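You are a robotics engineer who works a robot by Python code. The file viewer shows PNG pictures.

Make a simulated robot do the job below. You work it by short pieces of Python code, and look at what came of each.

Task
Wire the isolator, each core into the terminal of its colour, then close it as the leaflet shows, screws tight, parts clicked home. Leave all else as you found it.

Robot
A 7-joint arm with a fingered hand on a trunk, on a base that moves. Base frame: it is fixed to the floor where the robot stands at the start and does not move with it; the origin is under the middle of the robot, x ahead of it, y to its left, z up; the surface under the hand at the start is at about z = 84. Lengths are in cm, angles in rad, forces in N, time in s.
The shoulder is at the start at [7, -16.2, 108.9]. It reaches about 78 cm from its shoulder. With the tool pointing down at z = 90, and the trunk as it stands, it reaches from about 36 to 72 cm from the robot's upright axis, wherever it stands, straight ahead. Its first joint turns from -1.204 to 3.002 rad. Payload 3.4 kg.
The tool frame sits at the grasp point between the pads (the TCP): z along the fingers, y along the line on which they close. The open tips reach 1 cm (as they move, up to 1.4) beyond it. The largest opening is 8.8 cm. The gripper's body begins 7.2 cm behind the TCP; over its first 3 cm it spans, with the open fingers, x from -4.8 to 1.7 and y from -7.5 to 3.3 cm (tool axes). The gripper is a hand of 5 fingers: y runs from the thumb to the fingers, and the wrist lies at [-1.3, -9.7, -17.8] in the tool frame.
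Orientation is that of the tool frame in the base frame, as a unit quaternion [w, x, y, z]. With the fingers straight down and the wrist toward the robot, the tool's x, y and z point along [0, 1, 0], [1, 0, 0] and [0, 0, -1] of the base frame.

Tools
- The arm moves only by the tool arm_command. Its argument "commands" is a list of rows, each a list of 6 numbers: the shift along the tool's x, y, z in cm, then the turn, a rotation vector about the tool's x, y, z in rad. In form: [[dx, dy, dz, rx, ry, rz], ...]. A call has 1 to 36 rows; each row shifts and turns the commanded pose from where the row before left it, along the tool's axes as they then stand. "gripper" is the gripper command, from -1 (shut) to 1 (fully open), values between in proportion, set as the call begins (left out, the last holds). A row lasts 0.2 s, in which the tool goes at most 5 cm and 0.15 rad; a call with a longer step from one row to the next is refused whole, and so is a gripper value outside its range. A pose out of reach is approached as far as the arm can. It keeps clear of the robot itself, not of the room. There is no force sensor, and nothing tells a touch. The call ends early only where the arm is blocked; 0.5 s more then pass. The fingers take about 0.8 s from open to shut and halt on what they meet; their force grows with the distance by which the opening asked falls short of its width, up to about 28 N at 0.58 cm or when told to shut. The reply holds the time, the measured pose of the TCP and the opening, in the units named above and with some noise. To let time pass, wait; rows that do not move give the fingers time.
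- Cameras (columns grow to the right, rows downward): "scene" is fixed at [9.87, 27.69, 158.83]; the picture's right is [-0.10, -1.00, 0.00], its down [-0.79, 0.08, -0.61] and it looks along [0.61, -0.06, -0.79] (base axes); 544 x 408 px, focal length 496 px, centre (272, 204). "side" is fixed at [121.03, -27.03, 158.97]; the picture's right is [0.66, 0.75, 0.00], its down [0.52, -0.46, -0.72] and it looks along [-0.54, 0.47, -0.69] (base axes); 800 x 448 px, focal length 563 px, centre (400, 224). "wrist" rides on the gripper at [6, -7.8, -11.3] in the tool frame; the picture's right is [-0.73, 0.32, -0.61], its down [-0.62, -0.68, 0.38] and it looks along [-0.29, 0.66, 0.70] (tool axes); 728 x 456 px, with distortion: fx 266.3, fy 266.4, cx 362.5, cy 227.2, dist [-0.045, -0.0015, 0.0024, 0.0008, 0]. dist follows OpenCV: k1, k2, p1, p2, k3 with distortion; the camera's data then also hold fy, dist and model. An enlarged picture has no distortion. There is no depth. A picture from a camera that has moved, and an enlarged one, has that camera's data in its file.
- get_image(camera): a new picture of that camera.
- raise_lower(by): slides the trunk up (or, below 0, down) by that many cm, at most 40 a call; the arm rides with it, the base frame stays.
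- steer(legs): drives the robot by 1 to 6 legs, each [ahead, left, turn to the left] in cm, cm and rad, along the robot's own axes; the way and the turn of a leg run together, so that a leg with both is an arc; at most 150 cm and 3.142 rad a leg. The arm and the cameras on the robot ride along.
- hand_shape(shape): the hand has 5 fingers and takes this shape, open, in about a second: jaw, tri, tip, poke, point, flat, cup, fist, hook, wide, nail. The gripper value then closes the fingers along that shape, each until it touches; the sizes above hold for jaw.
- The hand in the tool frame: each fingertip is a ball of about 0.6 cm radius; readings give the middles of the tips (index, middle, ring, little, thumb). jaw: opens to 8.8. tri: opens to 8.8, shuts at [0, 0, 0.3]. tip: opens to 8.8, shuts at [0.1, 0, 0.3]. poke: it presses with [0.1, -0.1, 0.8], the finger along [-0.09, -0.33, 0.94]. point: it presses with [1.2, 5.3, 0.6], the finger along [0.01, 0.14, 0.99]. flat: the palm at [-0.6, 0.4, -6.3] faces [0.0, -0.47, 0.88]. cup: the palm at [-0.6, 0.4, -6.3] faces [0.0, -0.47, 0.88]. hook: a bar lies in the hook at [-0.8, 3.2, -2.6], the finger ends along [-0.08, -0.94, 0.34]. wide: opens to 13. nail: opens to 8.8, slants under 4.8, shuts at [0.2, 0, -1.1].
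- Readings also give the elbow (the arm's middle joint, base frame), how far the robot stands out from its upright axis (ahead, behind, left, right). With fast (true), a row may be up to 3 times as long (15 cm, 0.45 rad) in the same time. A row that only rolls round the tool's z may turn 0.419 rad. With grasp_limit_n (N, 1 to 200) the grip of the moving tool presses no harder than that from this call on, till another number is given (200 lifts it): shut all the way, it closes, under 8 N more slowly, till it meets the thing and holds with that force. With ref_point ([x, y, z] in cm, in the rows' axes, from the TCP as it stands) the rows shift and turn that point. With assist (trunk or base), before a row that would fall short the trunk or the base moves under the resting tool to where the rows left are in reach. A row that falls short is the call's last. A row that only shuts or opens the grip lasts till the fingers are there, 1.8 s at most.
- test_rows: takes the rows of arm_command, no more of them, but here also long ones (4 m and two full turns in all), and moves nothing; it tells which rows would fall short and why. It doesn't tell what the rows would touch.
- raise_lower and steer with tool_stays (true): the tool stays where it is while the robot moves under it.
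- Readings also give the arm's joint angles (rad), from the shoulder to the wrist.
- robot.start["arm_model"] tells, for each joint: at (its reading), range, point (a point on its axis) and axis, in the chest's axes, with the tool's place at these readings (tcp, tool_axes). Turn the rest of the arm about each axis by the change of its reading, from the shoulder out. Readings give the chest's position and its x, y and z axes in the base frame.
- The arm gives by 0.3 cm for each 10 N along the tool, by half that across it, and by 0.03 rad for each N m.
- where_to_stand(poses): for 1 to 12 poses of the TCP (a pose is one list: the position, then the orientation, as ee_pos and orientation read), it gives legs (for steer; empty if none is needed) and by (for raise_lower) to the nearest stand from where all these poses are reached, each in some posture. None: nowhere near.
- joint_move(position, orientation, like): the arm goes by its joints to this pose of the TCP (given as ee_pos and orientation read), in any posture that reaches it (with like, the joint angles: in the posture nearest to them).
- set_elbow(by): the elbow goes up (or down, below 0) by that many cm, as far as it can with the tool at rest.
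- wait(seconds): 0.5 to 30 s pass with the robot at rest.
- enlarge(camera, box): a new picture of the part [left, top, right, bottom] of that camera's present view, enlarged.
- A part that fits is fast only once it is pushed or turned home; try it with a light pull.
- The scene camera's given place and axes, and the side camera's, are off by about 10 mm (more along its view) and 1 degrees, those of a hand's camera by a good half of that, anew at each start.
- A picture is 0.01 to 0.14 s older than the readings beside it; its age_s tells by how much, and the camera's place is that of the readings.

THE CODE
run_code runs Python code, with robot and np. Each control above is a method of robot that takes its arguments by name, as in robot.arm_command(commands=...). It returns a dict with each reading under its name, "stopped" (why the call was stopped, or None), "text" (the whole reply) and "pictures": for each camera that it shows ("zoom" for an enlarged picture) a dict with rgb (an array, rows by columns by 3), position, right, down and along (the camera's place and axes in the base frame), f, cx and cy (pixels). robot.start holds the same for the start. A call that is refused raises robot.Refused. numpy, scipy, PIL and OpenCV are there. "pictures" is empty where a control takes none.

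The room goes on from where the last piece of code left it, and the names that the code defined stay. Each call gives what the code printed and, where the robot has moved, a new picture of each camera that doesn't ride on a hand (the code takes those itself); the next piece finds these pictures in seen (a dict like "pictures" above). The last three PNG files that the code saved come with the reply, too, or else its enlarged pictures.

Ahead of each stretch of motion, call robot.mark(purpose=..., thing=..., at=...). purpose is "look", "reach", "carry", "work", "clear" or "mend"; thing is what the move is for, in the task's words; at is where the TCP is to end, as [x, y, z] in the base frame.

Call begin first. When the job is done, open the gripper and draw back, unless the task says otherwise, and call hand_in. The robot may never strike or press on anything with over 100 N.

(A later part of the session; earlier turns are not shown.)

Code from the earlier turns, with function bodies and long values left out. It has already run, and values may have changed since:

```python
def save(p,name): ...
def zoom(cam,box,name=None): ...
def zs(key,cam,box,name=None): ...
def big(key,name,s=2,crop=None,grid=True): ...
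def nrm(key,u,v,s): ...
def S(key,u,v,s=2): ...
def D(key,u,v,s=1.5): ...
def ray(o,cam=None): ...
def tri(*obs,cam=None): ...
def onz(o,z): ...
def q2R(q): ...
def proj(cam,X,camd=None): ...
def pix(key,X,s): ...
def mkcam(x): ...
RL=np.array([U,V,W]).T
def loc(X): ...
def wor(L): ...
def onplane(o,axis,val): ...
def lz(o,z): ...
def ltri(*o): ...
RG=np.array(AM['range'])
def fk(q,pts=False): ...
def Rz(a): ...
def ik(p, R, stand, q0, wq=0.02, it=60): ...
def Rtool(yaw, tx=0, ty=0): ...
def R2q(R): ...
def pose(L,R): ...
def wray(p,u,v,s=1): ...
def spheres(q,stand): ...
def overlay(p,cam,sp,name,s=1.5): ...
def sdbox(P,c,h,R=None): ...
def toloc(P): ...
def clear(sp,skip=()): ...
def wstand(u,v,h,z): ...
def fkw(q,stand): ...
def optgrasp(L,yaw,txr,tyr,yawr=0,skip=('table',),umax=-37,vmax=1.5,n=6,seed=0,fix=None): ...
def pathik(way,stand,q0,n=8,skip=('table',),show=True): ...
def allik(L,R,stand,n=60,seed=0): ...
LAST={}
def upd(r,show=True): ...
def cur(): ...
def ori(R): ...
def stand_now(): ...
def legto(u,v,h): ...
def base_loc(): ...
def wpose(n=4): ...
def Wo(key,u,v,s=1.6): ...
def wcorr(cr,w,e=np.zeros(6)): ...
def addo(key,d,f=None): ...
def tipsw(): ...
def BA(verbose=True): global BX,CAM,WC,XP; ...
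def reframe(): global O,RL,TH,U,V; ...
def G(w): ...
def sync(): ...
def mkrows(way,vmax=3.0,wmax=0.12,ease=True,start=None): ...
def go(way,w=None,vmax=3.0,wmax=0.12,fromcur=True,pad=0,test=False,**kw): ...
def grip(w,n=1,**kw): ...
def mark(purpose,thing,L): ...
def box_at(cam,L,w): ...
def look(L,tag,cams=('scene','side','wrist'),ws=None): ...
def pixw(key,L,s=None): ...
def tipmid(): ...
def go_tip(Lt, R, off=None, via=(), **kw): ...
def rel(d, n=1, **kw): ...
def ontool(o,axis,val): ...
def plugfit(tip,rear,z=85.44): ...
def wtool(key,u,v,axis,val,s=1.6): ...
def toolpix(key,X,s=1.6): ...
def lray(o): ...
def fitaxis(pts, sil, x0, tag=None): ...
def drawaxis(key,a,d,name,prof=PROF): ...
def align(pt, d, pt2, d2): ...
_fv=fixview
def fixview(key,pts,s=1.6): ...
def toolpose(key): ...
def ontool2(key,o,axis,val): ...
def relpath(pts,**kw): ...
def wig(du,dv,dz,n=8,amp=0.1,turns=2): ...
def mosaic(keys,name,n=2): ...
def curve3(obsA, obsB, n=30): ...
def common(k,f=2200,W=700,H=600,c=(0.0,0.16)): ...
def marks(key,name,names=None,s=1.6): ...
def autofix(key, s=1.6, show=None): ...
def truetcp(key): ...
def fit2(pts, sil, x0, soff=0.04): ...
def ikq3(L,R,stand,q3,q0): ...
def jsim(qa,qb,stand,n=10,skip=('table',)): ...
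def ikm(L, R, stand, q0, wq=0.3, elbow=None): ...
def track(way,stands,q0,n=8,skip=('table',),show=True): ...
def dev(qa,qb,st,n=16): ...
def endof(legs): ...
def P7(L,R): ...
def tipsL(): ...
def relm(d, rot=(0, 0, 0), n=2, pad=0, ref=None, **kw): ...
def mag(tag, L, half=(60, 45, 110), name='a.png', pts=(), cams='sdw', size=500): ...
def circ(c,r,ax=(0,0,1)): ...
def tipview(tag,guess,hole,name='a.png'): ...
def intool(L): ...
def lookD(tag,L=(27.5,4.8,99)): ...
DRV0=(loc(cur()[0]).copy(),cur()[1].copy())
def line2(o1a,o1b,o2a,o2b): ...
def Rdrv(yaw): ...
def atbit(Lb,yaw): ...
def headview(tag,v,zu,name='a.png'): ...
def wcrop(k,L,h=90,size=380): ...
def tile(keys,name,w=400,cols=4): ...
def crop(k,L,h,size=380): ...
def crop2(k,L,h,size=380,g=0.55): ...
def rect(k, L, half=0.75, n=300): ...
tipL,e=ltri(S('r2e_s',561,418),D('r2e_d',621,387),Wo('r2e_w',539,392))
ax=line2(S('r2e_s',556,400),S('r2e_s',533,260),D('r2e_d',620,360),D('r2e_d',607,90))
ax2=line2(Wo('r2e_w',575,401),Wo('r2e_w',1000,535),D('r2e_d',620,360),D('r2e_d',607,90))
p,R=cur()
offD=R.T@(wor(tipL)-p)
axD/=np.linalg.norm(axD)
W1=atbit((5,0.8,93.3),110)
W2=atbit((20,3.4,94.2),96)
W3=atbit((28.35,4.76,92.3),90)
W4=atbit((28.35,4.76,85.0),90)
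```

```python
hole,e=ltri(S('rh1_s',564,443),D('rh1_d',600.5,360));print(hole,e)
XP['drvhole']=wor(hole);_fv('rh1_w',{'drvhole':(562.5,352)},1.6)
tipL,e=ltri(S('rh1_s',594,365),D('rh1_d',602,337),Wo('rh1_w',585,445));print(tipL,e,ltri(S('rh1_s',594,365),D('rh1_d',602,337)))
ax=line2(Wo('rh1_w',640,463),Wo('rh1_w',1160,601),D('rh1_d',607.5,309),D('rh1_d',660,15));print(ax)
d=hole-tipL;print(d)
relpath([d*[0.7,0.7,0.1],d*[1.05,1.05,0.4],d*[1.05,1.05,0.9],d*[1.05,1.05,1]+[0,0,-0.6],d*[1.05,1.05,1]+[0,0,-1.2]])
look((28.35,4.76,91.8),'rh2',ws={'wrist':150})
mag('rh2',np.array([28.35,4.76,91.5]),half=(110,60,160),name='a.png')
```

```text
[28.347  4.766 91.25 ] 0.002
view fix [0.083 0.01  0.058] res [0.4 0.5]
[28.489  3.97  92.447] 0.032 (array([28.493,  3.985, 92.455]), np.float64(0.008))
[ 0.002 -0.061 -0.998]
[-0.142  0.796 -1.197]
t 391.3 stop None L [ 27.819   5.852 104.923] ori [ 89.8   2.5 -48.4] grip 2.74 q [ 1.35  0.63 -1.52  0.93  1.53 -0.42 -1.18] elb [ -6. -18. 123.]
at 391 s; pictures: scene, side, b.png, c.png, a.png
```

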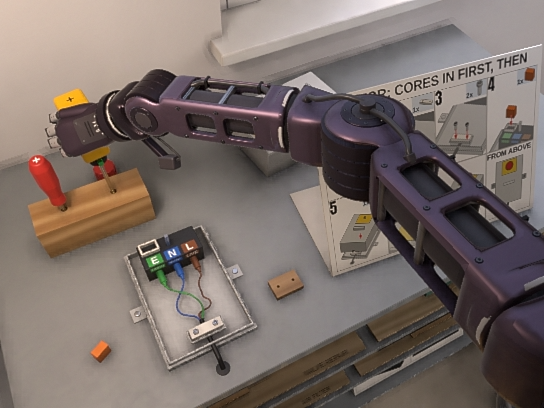

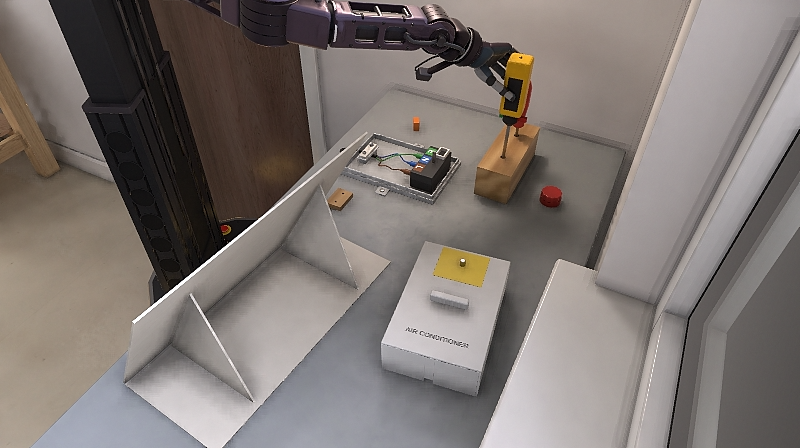

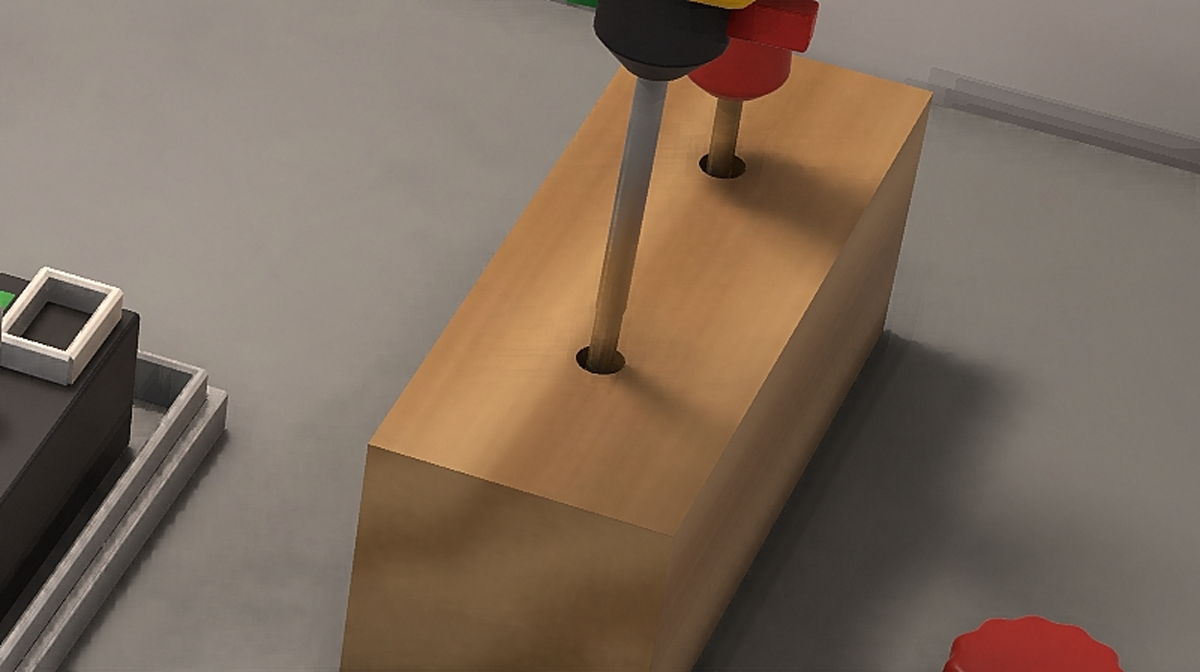

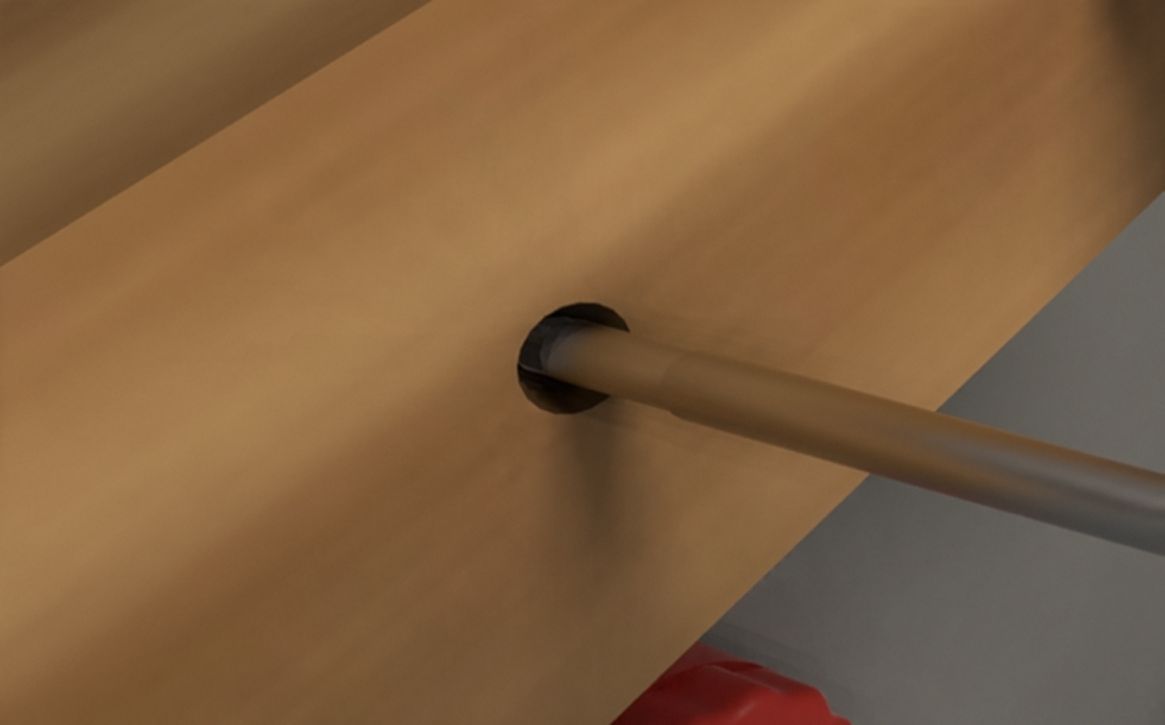

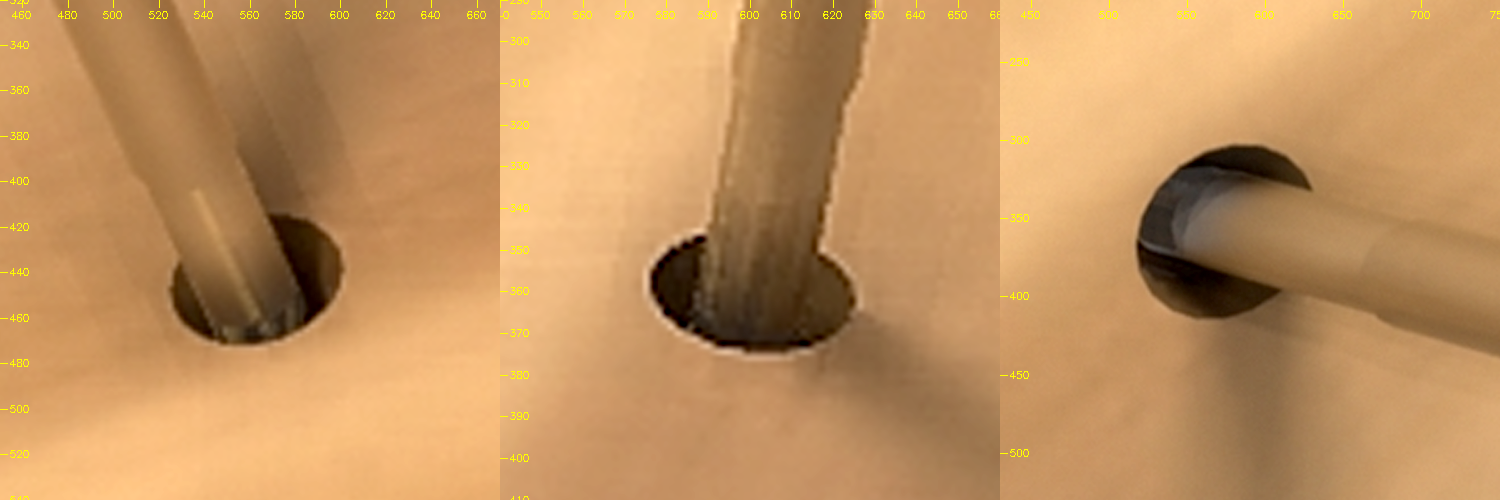

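```python
relpath([[0.02,-0.1,-0.7],[0.05,-0.25,-1.9],[0.08,-0.4,-3.1],[0.1,-0.55,-4.3],[0.1,-0.62,-5.0]])
lookD('rh3',L=(28.3,4.8,98.5))
print(pixw('rh3_d',loc(XP['drv'])),pixw('rh3_s',loc(XP['drv'])))
```

```text
t 392.6 stop None L [ 27.846   5.496 100.053] ori [ 89.9   2.2 -48.3] grip 2.72 q [ 1.23  0.58 -1.43  0.82  1.63 -0.36 -1.39] elb [ -6. -17. 120.]
[650. 106.] [432. 109.]
at 393 s; pictures: scene, side, a.png, b.png, c.png
```

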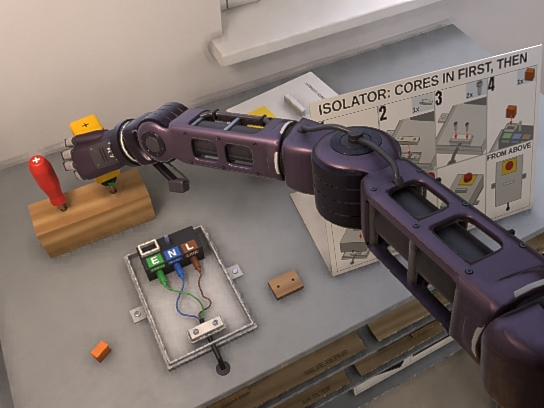

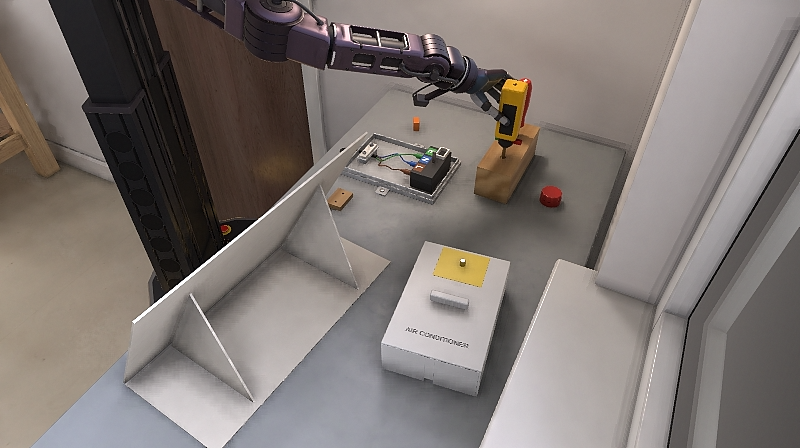

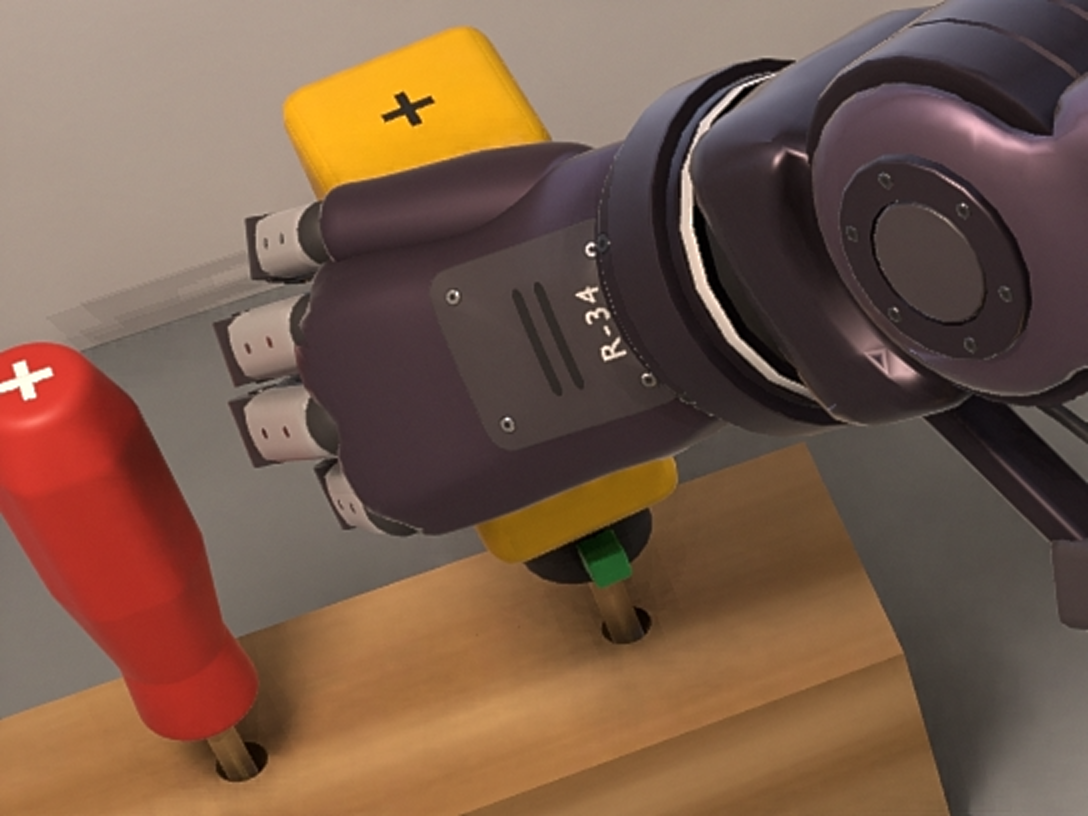

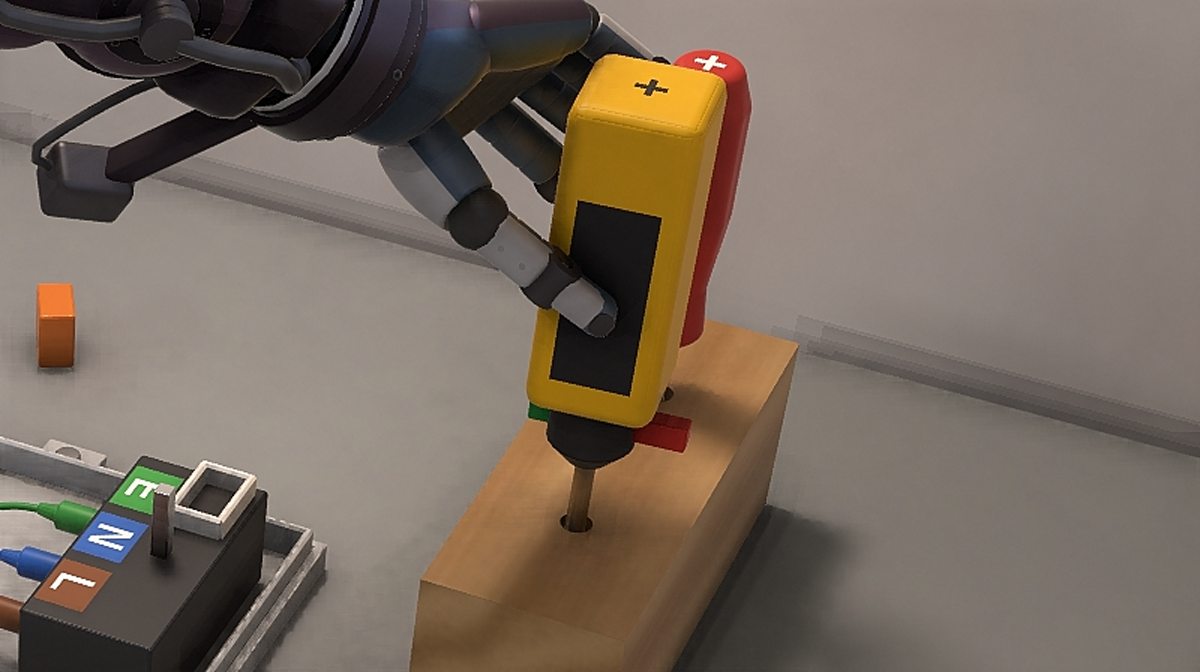

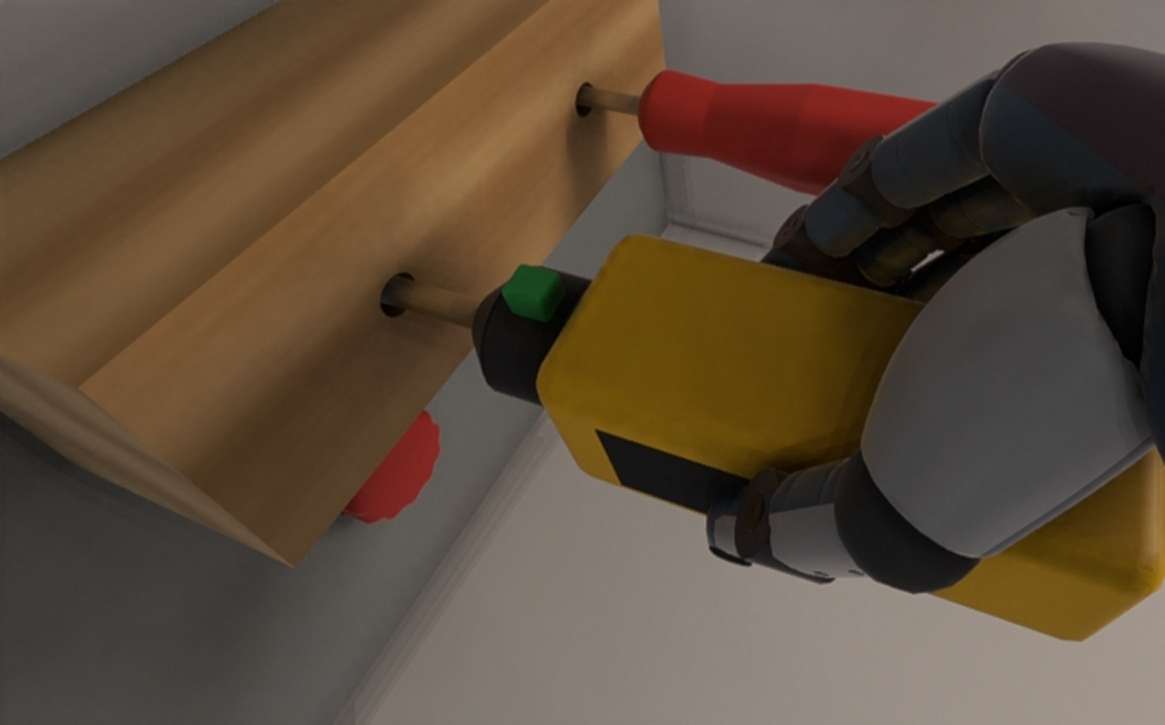

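```python
print(ltri(S('rh3_s',408,108),D('rh3_d',651,87)),loc(XP['drv']))
look((4.2,15.3,85.5),'fu0',cams=('scene','side'))
look((15.95,3.07,89.3),'ho0',cams=('scene','side'))
big('fu0_s','a.png',2);big('ho0_s','b.png',2);big('leaf','c.png',2)
```

```text
(array([ 28.316,   5.24 , 107.215]), np.float64(0.014)) [ 28.495   4.819 106.852]
at 393 s; pictures: a.png, b.png, c.png
```

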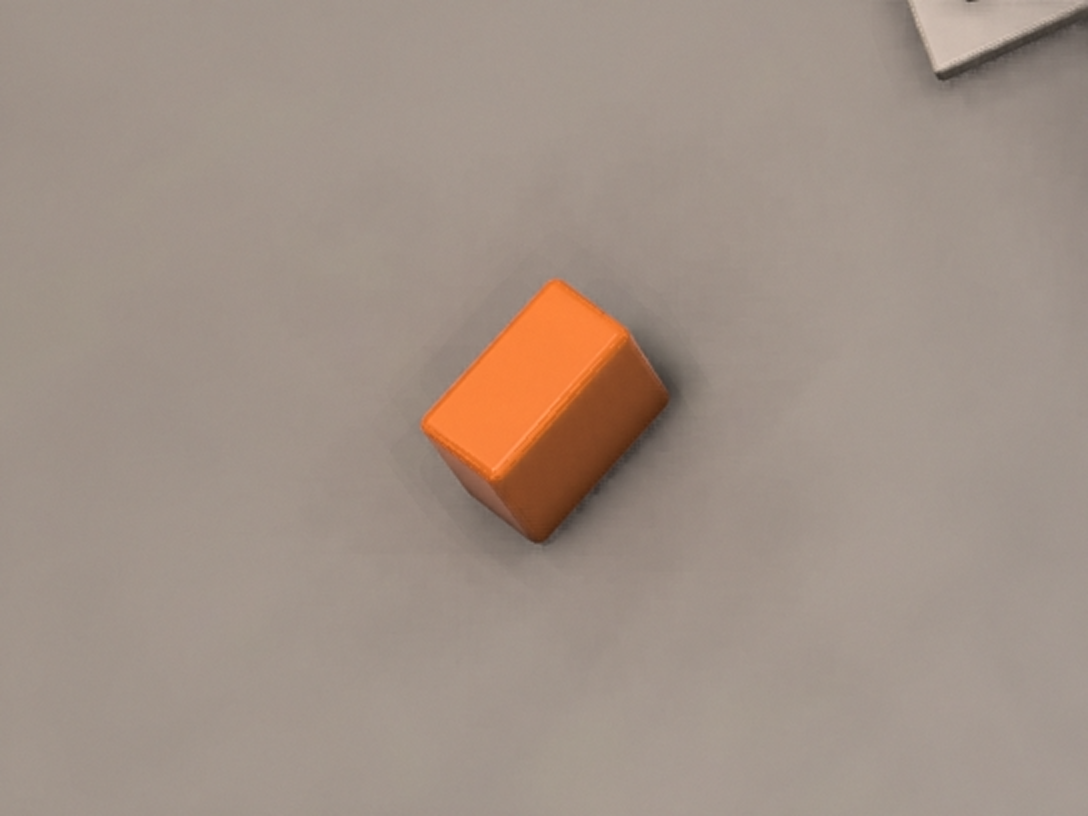

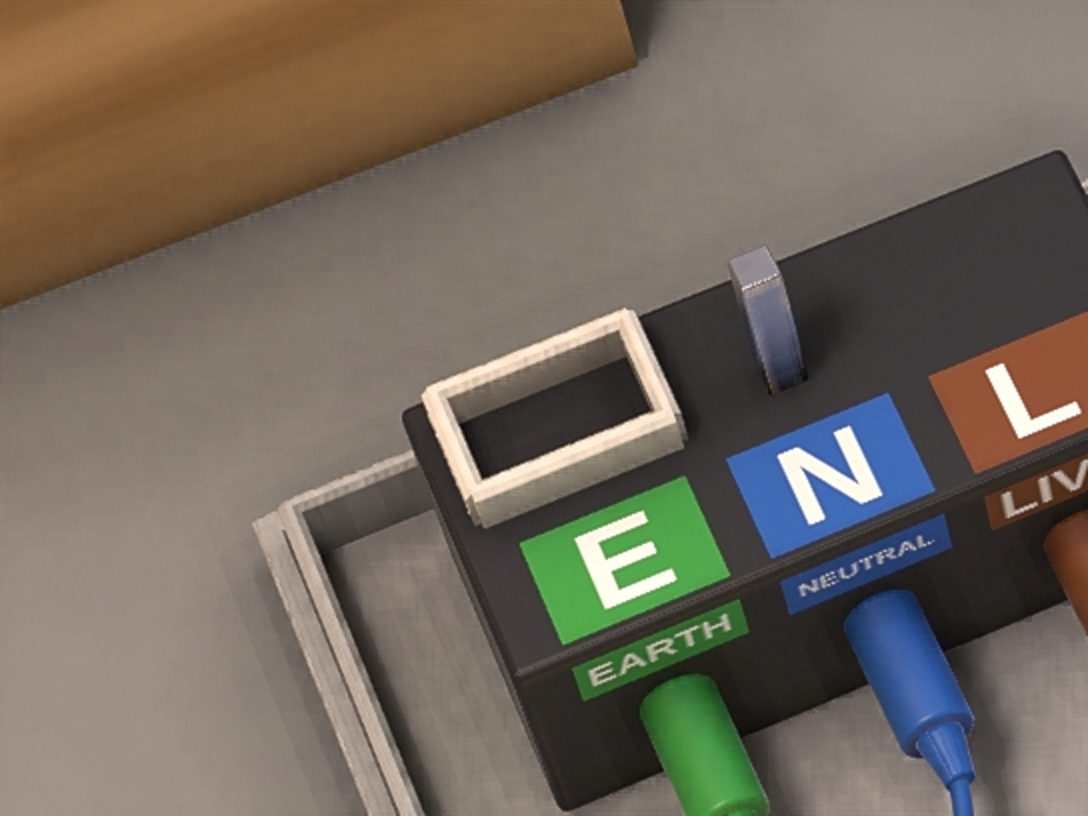

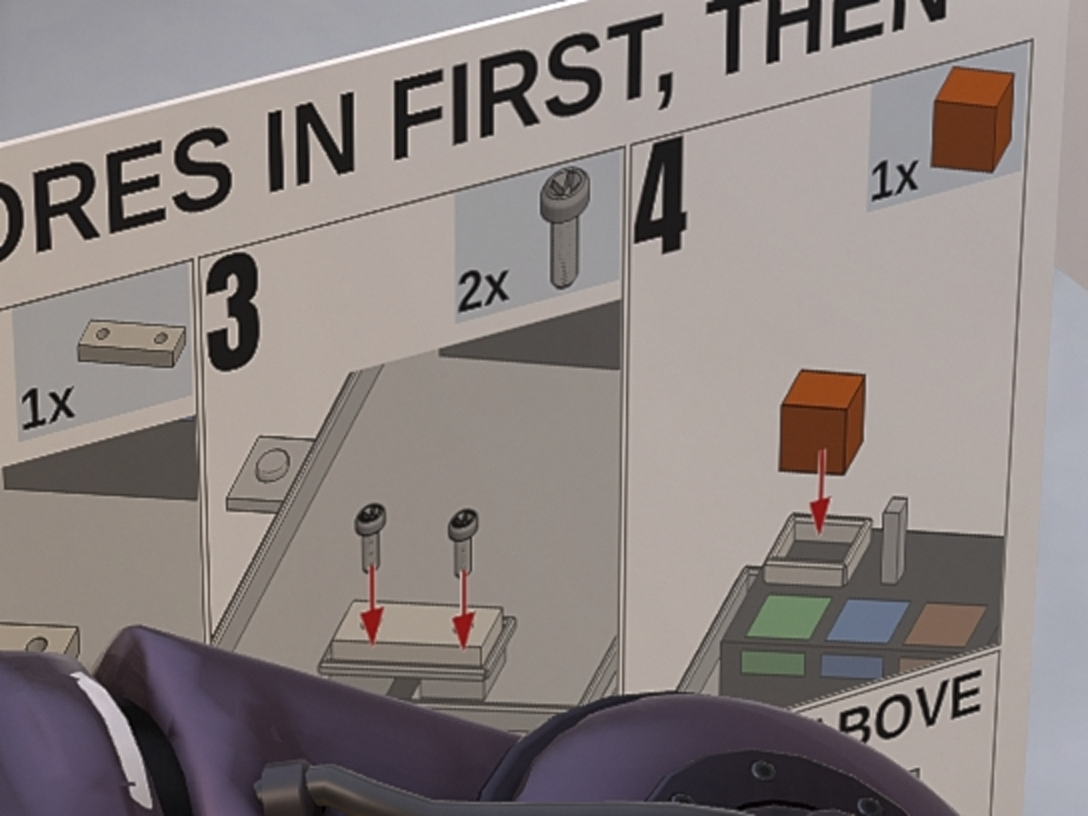

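```python
big('fu0_d','a.png',1.5);big('ho0_d','b.png',1.5)
Rg=cur()[1];L0=loc(cur()[0])+[0,-0.25,-0.3]
zb=RL.T@Rg[:,2];print(zb)
Wb=(L0-zb*5.5,Rg)
for yaw,tx,ty in ((28,0,0),):
    way=[(L0,Rg),Wb,(np.array([13,9,103.]),Rtool(65,0,-28)),(np.array([4.2,15.3,93.]),Rtool(yaw,tx,ty)),(np.array([4.2,15.3,86.3]),Rtool(yaw,tx,ty)),(np.array([6,13,94]),Rtool(yaw-5,tx,ty)),(np.array([15.95,3.07,94]),Rtool(0,tx,ty)),(np.array([15.95,3.07,90.7]),Rtool(0,tx,ty))]
    track(way,stand_now(),LAST['joint angles'])
print(RG)
```

```text
[ 0.747 -0.027 -0.665]
   [ 23.7   5.4 103.4] q [ 1.29  0.76 -1.51  1.23  1.12 -0.42 -0.76] err 0.00 elbow [ -7. -22. 122.] {'yellow': -0.6, 'red': 3.0}
   [ 13.   9. 103.] q [ 1.19  0.71 -1.32  1.63  0.69 -1.03  0.18] err 0.00 elbow [ -7. -21. 120.] {'yellow': 3.4}
   [ 4.2 15.3 93. ] q [ 0.89  0.48 -1.18  1.59  0.44 -1.24  1.01] err 0.00 elbow [-10. -16. 111.] {}
   [ 4.2 15.3 86.3] q [ 0.81  0.42 -1.22  1.41  0.35 -1.06  1.03] err 0.00 elbow [-12. -15. 109.] {}
   [ 6 13 94] q [ 0.9   0.52 -1.15  1.6   0.45 -1.27  1.05] err 0.00 elbow [-10. -17. 112.] {}
   [16.   3.1 94. ] q [ 0.93  0.6  -1.05  1.34  0.47 -1.25  1.14] err 0.00 elbow [ -9. -19. 114.] {}
   [16.   3.1 90.7] q [ 0.89  0.57 -1.07  1.26  0.43 -1.16  1.15] err 0.00 elbow [-10. -19. 112.] {'block': 3.8}
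[[-1.152  2.967]
 [-0.401  2.566]
 [-2.566  2.566]
 [ 0.035  2.513]
 [-2.862  2.862]
 [-1.414  1.414]
 [-3.002  3.002]]
at 393 s; pictures: a.png, b.png
```

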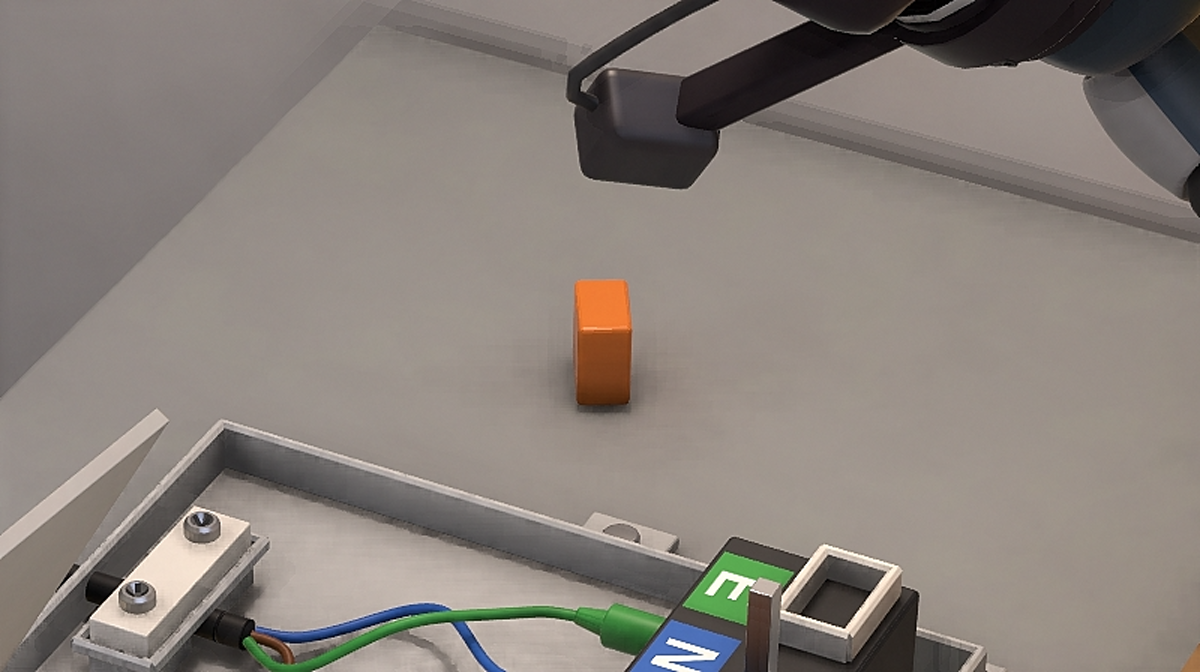

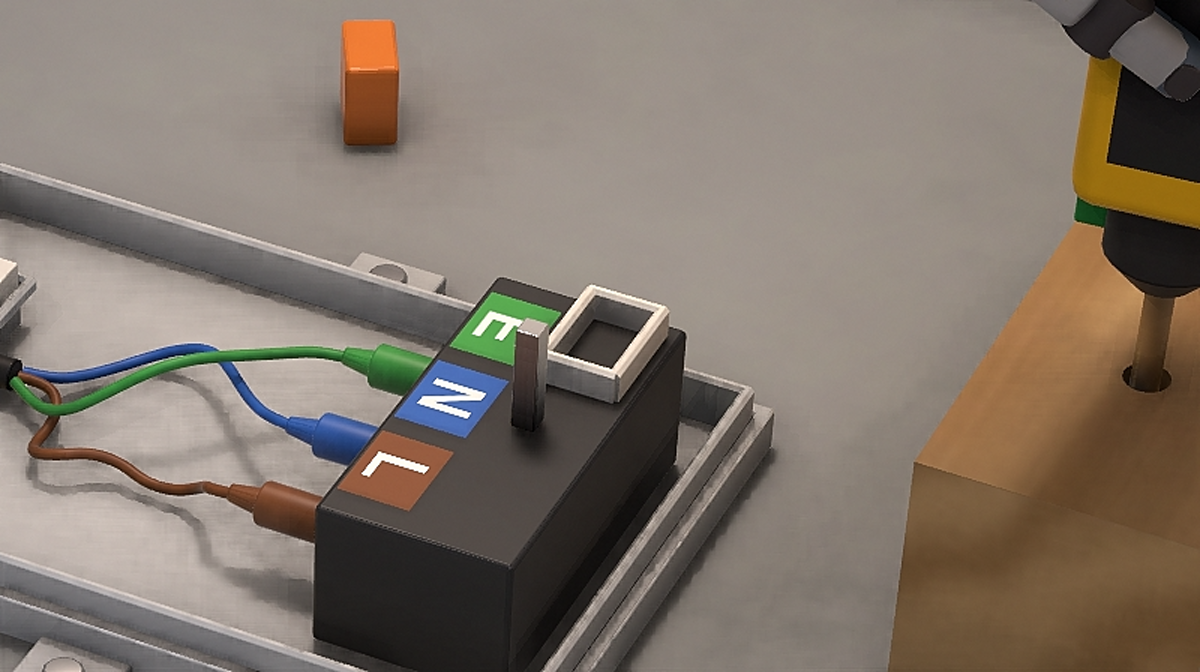

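```python
relpath([[0.05,-0.25,-0.32]])
mark('clear','power driver',L0-zb*6.5)
grip(6.8,n=1)
lookD('rh4',L=(28.3,4.8,98.5))
```

```text
t 393.4 stop None L [27.893  5.239 99.633] ori [ 89.9   2.3 -48.6] grip 2.75 q [ 1.22  0.58 -1.42  0.8   1.65 -0.36 -1.42] elb [ -7. -17. 119.]
t 394.8 stop None L [27.898  5.172 99.613] ori [ 89.9   2.6 -48.4] grip 6.67 q [ 1.22  0.57 -1.42  0.79  1.65 -0.37 -1.42] elb [ -6. -17. 119.]
tips [[27.72, 9.15, 98.81], [28.11, 1.05, 99.72]] [0.59, 4.01, 0.27] [-0.08, -4.12, 0.22]
at 395 s; pictures: scene, side, a.png, b.png, c.png
```

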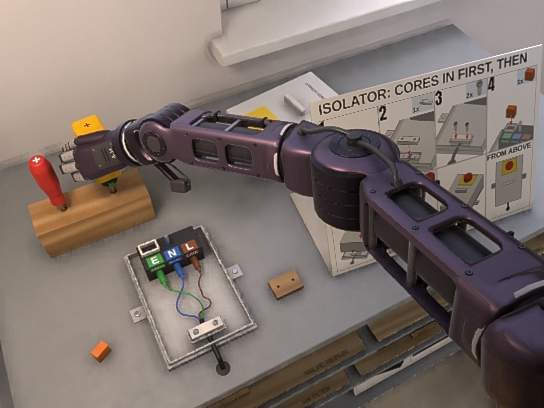

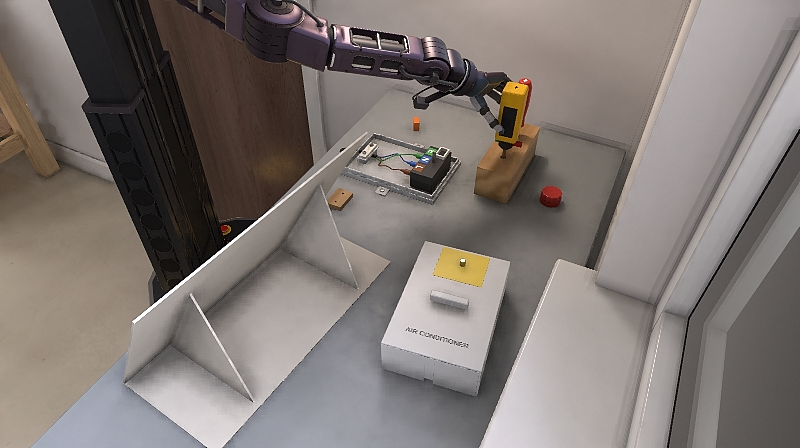

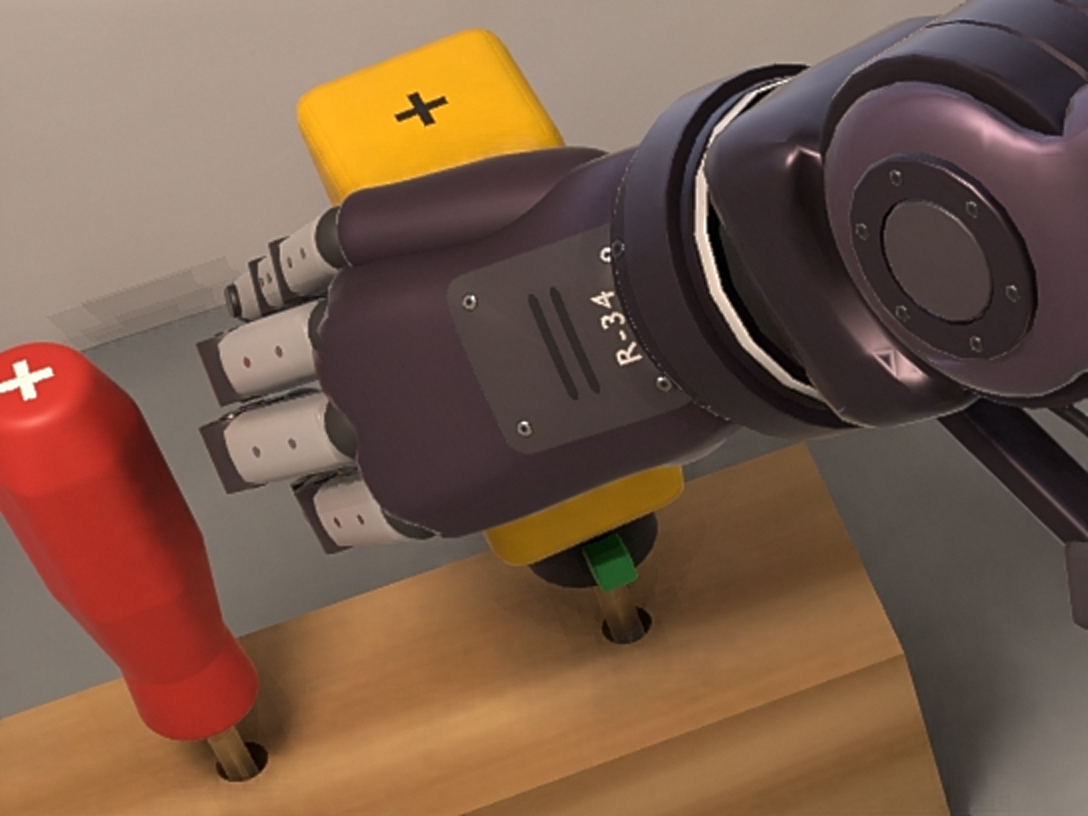

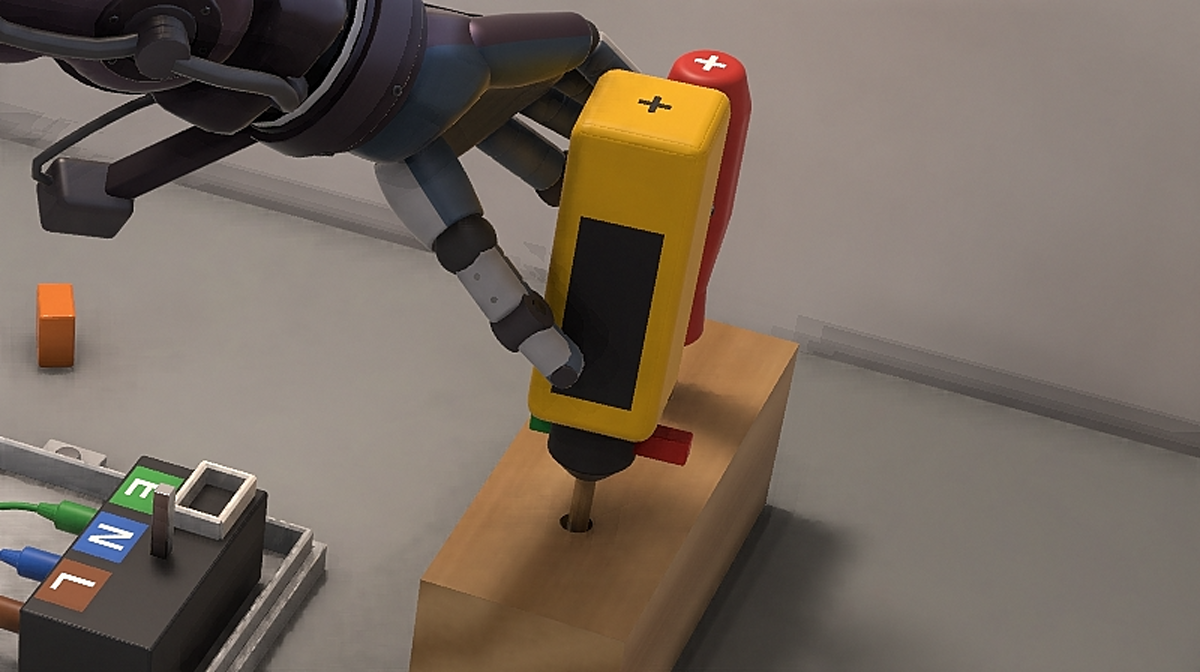

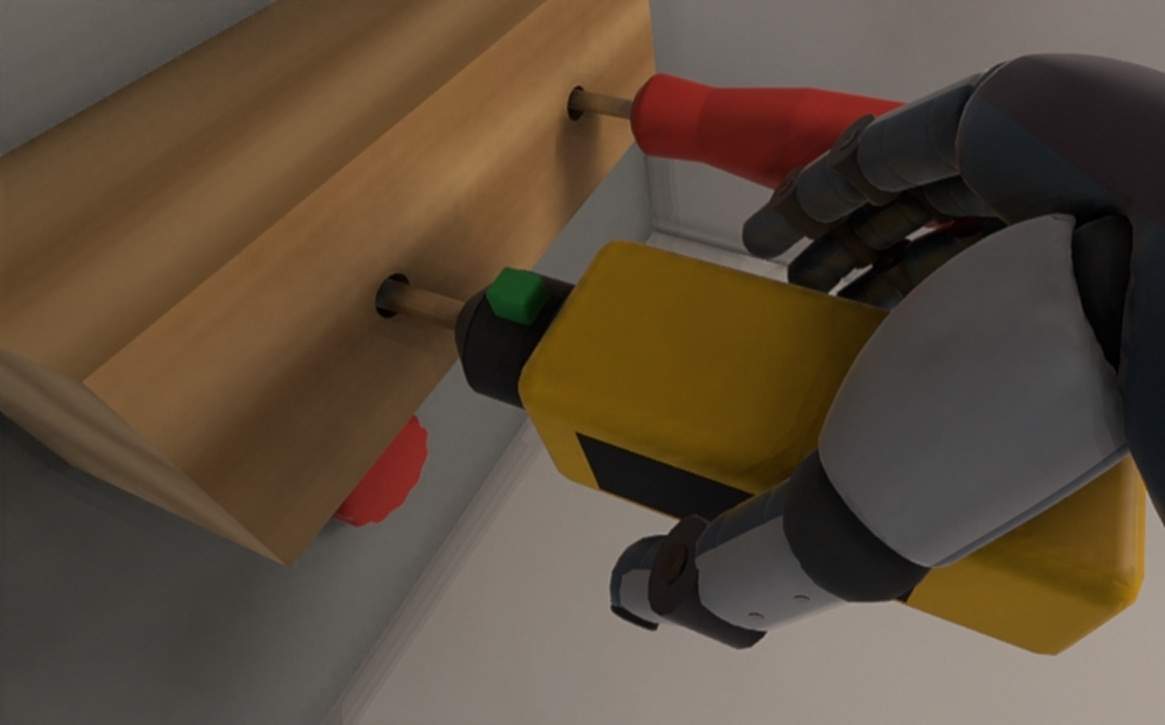

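```python
Rg=cur()[1]
go([(np.array([21.5,5.2,102.6]),Rg)],vmax=2.2)
Rf=Rtool(28.2);xf=RL.T@Rf[:,0];fuC=np.array([4.19,15.27,86.58]);LF=fuC+0.2*xf;LF[2]=86.25
mark('reach','fuse',LF)
way=[(np.array([12,10,100.]),Rtool(60,0,-25)),(LF+[0.6,-0.6,5.6],Rtool(31,0,-2)),(LF+[0,0,2.6],Rf,1.6)]
go(way,test=True)
go(way,w=3.4,vmax=3.0,wmax=0.13)
look(fuC+[0,0,0.6],'fu1',ws={'wrist':220})
print(tipsL())
```

```text
t 396.4 stop None L [ 21.628   5.054 102.613] ori [ 89.9   2.6 -48.4] grip 6.85 q [ 1.25  0.8  -1.48  1.36  0.93 -0.46 -0.58] elb [ -8. -24. 121.]
15 every row is in reach
fingertips at the last pose, as now bent (base frame): [[42.3, 52.1, 88.4], [43.5, 51.2, 88.3], [44.5, 50.4, 88.7], [45.3, 49.5, 89.9], [37.5, 45.6, 88.4]]
t 400.3 stop None L [ 4.228 15.453 88.843] ori [28.3 -0.2  0.2] grip 3.37 q [ 0.82  0.44 -1.15  1.5   0.38 -1.16  0.98] elb [-12. -15. 109.]
[[ 5.89  16.904 88.581]
 [ 6.716 15.748 88.577]
 [ 7.348 14.509 88.742]
 [ 8.076 13.59  89.939]
 [ 2.133 14.305 88.645]]
at 400 s; pictures: scene, side, a.png, b.png, c.png
```

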